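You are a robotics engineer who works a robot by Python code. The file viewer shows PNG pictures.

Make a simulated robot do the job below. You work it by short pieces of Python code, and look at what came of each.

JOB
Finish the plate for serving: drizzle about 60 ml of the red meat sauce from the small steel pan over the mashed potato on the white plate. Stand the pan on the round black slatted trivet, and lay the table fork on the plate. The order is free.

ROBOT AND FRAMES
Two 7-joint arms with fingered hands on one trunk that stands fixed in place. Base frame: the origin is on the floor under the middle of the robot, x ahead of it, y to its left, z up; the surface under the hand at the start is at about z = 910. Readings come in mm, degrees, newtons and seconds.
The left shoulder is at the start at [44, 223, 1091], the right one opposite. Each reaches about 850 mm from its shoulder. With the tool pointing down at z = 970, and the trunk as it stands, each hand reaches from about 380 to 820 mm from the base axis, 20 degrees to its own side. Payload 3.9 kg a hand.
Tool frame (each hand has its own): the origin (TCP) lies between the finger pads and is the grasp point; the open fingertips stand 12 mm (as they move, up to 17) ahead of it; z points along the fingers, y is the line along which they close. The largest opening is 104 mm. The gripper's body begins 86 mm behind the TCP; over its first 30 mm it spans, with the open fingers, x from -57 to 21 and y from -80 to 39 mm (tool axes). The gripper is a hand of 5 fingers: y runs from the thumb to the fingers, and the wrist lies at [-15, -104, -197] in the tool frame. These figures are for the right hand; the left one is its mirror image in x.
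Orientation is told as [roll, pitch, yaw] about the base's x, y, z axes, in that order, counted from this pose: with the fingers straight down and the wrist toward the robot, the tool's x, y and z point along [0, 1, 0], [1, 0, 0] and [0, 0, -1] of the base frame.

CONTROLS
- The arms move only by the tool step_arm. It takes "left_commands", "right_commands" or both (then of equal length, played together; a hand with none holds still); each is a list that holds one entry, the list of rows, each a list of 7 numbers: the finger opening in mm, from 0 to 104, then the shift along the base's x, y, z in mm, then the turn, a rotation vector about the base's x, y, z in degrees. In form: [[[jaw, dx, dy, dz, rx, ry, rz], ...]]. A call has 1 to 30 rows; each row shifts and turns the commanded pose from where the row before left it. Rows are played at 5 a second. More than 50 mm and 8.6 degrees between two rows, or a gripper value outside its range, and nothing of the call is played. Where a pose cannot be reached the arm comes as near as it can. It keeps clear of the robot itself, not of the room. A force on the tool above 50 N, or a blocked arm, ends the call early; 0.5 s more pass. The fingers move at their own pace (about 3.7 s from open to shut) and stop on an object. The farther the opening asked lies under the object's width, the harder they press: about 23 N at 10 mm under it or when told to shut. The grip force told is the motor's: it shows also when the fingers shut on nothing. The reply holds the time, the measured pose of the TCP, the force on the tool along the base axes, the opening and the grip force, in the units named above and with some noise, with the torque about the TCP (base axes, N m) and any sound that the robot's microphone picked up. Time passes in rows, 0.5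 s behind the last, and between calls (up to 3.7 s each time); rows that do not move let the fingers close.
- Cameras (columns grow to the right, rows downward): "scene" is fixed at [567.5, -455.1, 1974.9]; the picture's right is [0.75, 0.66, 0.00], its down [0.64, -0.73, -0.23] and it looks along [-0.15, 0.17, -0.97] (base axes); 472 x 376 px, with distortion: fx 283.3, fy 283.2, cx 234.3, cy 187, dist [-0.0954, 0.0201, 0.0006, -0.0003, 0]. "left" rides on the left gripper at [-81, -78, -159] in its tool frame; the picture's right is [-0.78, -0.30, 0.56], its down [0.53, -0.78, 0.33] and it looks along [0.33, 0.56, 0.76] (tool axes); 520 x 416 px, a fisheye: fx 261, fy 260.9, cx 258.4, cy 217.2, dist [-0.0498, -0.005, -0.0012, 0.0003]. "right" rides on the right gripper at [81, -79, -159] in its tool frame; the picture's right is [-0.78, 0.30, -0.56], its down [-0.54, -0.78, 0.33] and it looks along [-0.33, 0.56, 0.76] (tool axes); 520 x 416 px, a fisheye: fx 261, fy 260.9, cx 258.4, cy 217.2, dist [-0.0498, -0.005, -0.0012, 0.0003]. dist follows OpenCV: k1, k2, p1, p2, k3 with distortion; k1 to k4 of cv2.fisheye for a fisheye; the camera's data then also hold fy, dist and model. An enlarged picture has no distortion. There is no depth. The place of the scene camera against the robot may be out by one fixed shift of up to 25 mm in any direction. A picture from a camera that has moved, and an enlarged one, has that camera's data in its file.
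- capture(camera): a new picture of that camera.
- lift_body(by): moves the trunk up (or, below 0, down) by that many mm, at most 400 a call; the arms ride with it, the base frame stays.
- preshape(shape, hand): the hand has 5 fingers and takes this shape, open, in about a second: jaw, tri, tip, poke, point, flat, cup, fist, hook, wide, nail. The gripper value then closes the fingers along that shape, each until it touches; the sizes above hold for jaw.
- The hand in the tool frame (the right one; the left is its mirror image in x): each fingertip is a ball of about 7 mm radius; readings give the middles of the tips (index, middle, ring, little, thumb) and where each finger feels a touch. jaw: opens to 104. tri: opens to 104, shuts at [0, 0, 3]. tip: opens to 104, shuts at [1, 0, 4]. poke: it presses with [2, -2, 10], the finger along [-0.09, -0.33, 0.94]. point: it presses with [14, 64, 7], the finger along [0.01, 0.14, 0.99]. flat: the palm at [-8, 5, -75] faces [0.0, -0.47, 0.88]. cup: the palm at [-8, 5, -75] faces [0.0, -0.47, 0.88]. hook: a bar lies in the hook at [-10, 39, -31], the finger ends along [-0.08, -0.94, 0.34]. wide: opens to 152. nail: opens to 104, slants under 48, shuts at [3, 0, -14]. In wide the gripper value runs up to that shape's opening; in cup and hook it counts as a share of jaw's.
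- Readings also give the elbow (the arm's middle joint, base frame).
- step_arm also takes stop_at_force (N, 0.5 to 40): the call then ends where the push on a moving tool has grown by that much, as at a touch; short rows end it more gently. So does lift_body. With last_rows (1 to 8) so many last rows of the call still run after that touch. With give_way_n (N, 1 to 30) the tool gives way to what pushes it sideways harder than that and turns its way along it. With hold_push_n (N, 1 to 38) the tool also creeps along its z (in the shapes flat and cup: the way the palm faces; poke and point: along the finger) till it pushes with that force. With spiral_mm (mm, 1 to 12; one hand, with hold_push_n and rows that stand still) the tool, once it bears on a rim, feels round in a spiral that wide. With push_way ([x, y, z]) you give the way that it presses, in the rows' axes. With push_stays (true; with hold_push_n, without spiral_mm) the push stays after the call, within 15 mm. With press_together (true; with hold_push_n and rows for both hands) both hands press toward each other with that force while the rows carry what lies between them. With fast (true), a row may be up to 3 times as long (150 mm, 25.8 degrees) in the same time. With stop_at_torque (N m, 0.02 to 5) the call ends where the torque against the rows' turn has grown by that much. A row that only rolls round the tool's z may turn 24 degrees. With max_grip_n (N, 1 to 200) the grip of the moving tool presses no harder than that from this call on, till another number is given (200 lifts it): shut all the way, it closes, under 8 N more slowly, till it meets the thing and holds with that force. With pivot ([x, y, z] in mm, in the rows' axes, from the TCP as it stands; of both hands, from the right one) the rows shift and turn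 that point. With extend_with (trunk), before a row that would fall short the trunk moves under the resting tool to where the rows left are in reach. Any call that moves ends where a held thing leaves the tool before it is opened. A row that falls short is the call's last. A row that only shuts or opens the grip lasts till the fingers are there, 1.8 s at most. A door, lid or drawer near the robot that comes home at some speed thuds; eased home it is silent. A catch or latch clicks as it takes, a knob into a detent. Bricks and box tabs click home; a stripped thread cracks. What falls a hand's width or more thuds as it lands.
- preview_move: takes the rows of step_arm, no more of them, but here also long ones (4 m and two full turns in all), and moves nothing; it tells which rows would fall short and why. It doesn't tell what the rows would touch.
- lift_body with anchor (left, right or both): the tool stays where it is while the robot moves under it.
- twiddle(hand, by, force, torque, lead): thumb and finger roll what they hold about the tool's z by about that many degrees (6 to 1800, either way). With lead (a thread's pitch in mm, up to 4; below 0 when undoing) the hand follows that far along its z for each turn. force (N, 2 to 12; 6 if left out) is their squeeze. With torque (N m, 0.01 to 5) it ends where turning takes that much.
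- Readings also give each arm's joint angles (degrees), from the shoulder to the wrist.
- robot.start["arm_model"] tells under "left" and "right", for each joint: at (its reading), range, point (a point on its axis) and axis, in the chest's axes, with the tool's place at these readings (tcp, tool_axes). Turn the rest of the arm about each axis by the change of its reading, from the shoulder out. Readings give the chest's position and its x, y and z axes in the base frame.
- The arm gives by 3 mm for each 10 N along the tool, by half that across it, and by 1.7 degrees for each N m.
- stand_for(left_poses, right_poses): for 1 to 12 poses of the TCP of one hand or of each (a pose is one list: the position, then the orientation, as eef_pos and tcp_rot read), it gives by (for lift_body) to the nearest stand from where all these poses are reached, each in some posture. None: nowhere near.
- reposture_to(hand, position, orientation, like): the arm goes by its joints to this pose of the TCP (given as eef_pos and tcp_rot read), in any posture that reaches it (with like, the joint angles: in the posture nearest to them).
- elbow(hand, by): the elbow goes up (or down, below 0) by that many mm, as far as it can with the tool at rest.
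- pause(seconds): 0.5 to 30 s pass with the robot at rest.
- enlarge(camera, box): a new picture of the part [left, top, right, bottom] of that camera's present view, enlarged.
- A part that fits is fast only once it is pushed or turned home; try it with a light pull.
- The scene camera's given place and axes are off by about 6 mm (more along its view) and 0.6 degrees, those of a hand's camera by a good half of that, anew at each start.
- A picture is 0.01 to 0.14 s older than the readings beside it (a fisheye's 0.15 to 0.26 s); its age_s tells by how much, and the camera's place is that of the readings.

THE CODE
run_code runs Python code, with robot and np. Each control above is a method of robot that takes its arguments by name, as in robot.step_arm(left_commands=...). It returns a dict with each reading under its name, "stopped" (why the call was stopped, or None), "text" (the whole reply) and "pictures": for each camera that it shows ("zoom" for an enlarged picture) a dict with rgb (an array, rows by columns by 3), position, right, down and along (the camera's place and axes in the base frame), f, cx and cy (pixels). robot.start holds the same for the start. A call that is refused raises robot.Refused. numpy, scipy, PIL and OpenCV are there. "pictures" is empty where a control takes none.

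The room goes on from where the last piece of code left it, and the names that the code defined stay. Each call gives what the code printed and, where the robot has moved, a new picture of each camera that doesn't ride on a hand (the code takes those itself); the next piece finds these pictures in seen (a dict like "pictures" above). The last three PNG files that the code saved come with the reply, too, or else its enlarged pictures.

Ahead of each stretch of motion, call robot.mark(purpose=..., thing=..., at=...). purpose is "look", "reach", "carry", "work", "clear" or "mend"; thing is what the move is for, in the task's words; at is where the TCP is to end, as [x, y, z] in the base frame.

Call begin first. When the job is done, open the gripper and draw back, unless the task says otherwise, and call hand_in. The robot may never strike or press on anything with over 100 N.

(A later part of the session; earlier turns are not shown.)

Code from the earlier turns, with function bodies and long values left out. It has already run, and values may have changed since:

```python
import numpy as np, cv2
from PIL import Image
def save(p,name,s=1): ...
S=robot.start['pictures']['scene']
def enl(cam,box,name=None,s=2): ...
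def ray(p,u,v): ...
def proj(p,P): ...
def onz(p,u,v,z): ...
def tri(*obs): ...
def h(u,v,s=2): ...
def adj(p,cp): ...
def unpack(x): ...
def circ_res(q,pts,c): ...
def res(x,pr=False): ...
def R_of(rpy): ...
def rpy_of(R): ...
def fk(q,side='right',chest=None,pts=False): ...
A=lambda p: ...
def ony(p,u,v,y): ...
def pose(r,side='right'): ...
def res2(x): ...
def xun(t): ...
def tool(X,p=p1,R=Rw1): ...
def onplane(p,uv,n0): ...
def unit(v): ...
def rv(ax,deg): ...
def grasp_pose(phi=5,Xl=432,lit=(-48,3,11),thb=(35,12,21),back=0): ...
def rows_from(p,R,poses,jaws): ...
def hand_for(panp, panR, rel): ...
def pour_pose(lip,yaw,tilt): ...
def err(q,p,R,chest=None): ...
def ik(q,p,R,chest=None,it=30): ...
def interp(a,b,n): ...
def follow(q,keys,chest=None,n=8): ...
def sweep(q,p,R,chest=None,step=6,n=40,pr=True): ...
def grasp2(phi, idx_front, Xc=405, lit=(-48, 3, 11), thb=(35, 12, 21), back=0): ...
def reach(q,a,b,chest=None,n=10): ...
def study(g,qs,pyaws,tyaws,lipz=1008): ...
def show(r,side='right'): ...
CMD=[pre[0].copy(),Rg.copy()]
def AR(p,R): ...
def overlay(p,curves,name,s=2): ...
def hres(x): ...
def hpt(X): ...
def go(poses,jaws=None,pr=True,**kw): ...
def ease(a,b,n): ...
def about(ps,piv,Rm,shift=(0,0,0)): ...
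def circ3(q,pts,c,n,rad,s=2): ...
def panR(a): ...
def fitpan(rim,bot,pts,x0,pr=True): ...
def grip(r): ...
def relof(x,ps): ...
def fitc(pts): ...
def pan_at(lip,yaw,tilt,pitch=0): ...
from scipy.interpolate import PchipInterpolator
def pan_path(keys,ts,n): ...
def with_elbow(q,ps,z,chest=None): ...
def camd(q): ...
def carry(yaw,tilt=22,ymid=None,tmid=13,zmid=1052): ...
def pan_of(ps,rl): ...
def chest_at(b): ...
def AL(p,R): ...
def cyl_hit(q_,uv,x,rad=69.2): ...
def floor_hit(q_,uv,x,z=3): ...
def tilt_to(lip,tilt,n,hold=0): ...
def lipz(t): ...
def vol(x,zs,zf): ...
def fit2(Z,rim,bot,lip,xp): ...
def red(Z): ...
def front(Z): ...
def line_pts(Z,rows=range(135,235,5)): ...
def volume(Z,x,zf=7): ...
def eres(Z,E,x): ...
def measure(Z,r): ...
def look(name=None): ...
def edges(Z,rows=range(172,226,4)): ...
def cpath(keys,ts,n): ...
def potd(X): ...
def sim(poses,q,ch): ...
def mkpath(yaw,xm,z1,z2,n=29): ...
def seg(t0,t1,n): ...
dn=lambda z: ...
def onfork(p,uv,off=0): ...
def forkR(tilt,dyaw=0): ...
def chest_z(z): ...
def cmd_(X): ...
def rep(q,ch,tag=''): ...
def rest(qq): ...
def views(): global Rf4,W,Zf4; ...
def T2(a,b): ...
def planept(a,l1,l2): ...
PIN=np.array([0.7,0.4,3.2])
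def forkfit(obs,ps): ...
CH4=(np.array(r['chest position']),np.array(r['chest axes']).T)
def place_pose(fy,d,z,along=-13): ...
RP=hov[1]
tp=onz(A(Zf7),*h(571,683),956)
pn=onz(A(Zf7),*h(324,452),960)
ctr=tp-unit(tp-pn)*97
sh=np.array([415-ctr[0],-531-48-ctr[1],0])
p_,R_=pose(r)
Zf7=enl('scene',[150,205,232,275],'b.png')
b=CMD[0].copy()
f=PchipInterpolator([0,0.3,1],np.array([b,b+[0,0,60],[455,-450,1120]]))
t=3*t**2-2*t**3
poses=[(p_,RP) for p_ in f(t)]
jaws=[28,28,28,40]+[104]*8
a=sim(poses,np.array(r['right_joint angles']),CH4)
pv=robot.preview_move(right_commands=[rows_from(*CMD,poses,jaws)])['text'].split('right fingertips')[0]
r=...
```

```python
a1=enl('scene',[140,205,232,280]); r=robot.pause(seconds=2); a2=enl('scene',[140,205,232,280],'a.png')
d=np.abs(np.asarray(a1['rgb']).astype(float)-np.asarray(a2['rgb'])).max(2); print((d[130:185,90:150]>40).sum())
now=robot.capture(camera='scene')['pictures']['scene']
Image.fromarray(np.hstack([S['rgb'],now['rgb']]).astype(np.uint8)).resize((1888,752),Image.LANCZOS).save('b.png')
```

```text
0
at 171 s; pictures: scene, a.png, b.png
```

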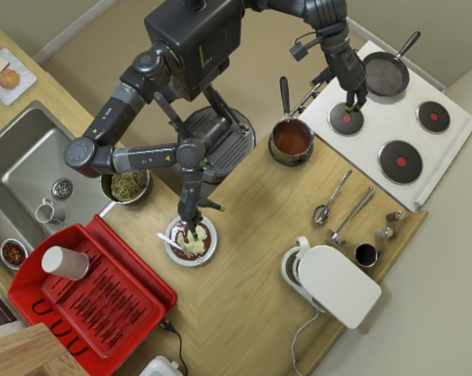

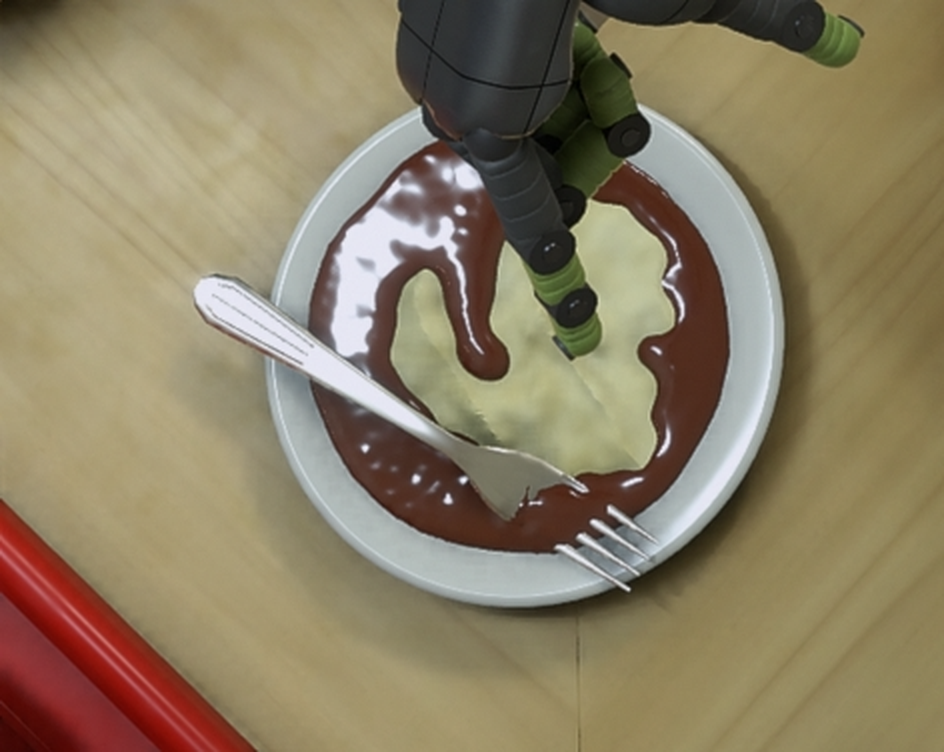

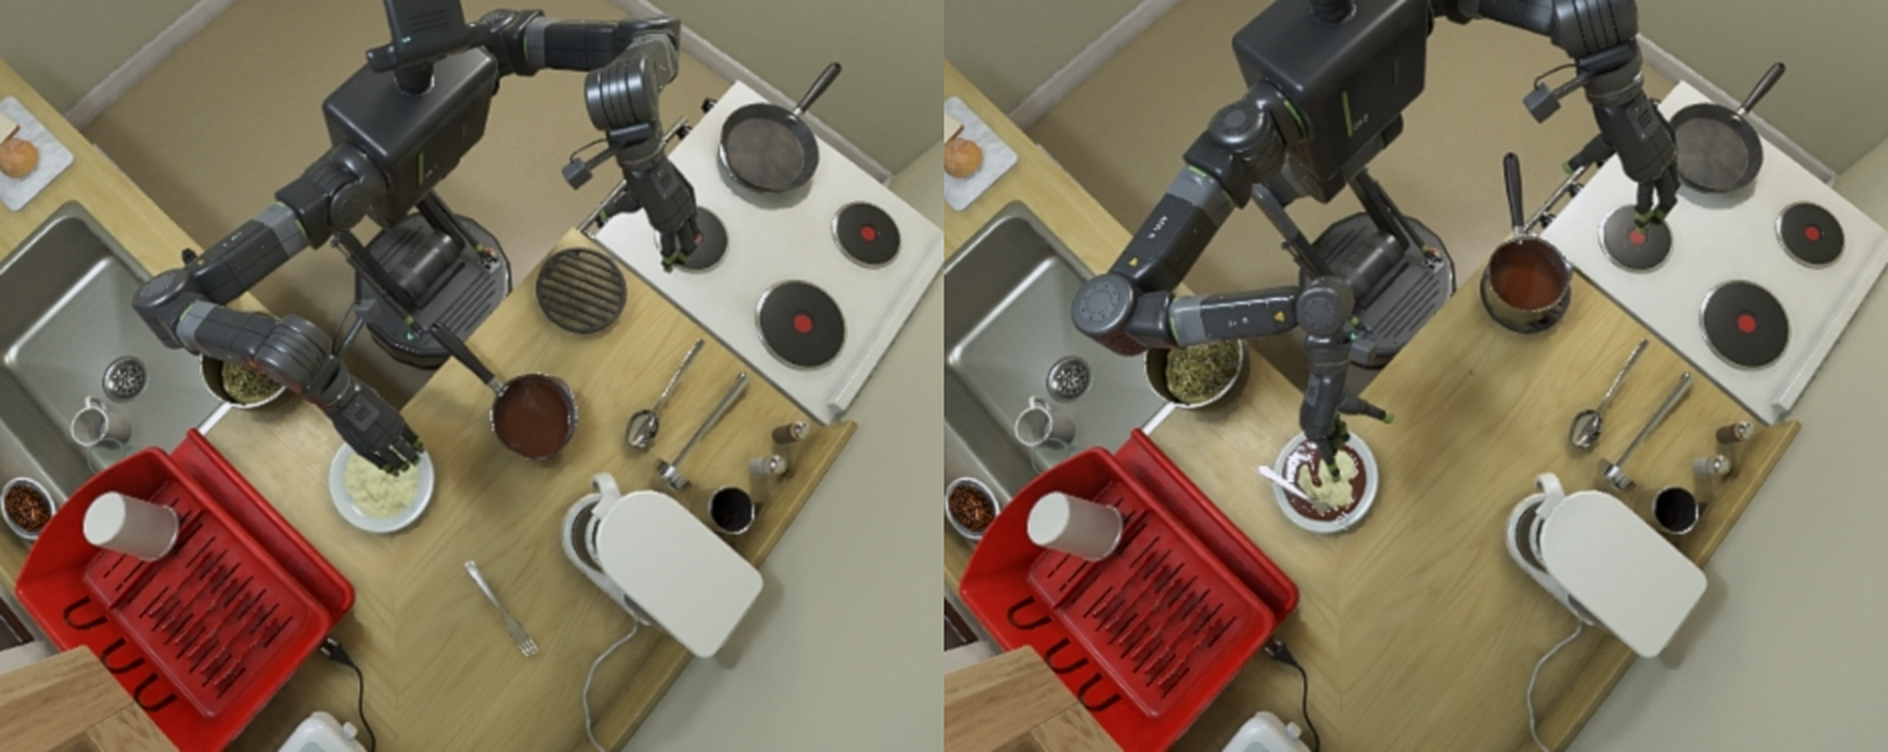

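Request:
hand_in()

```text
Handed in.
```

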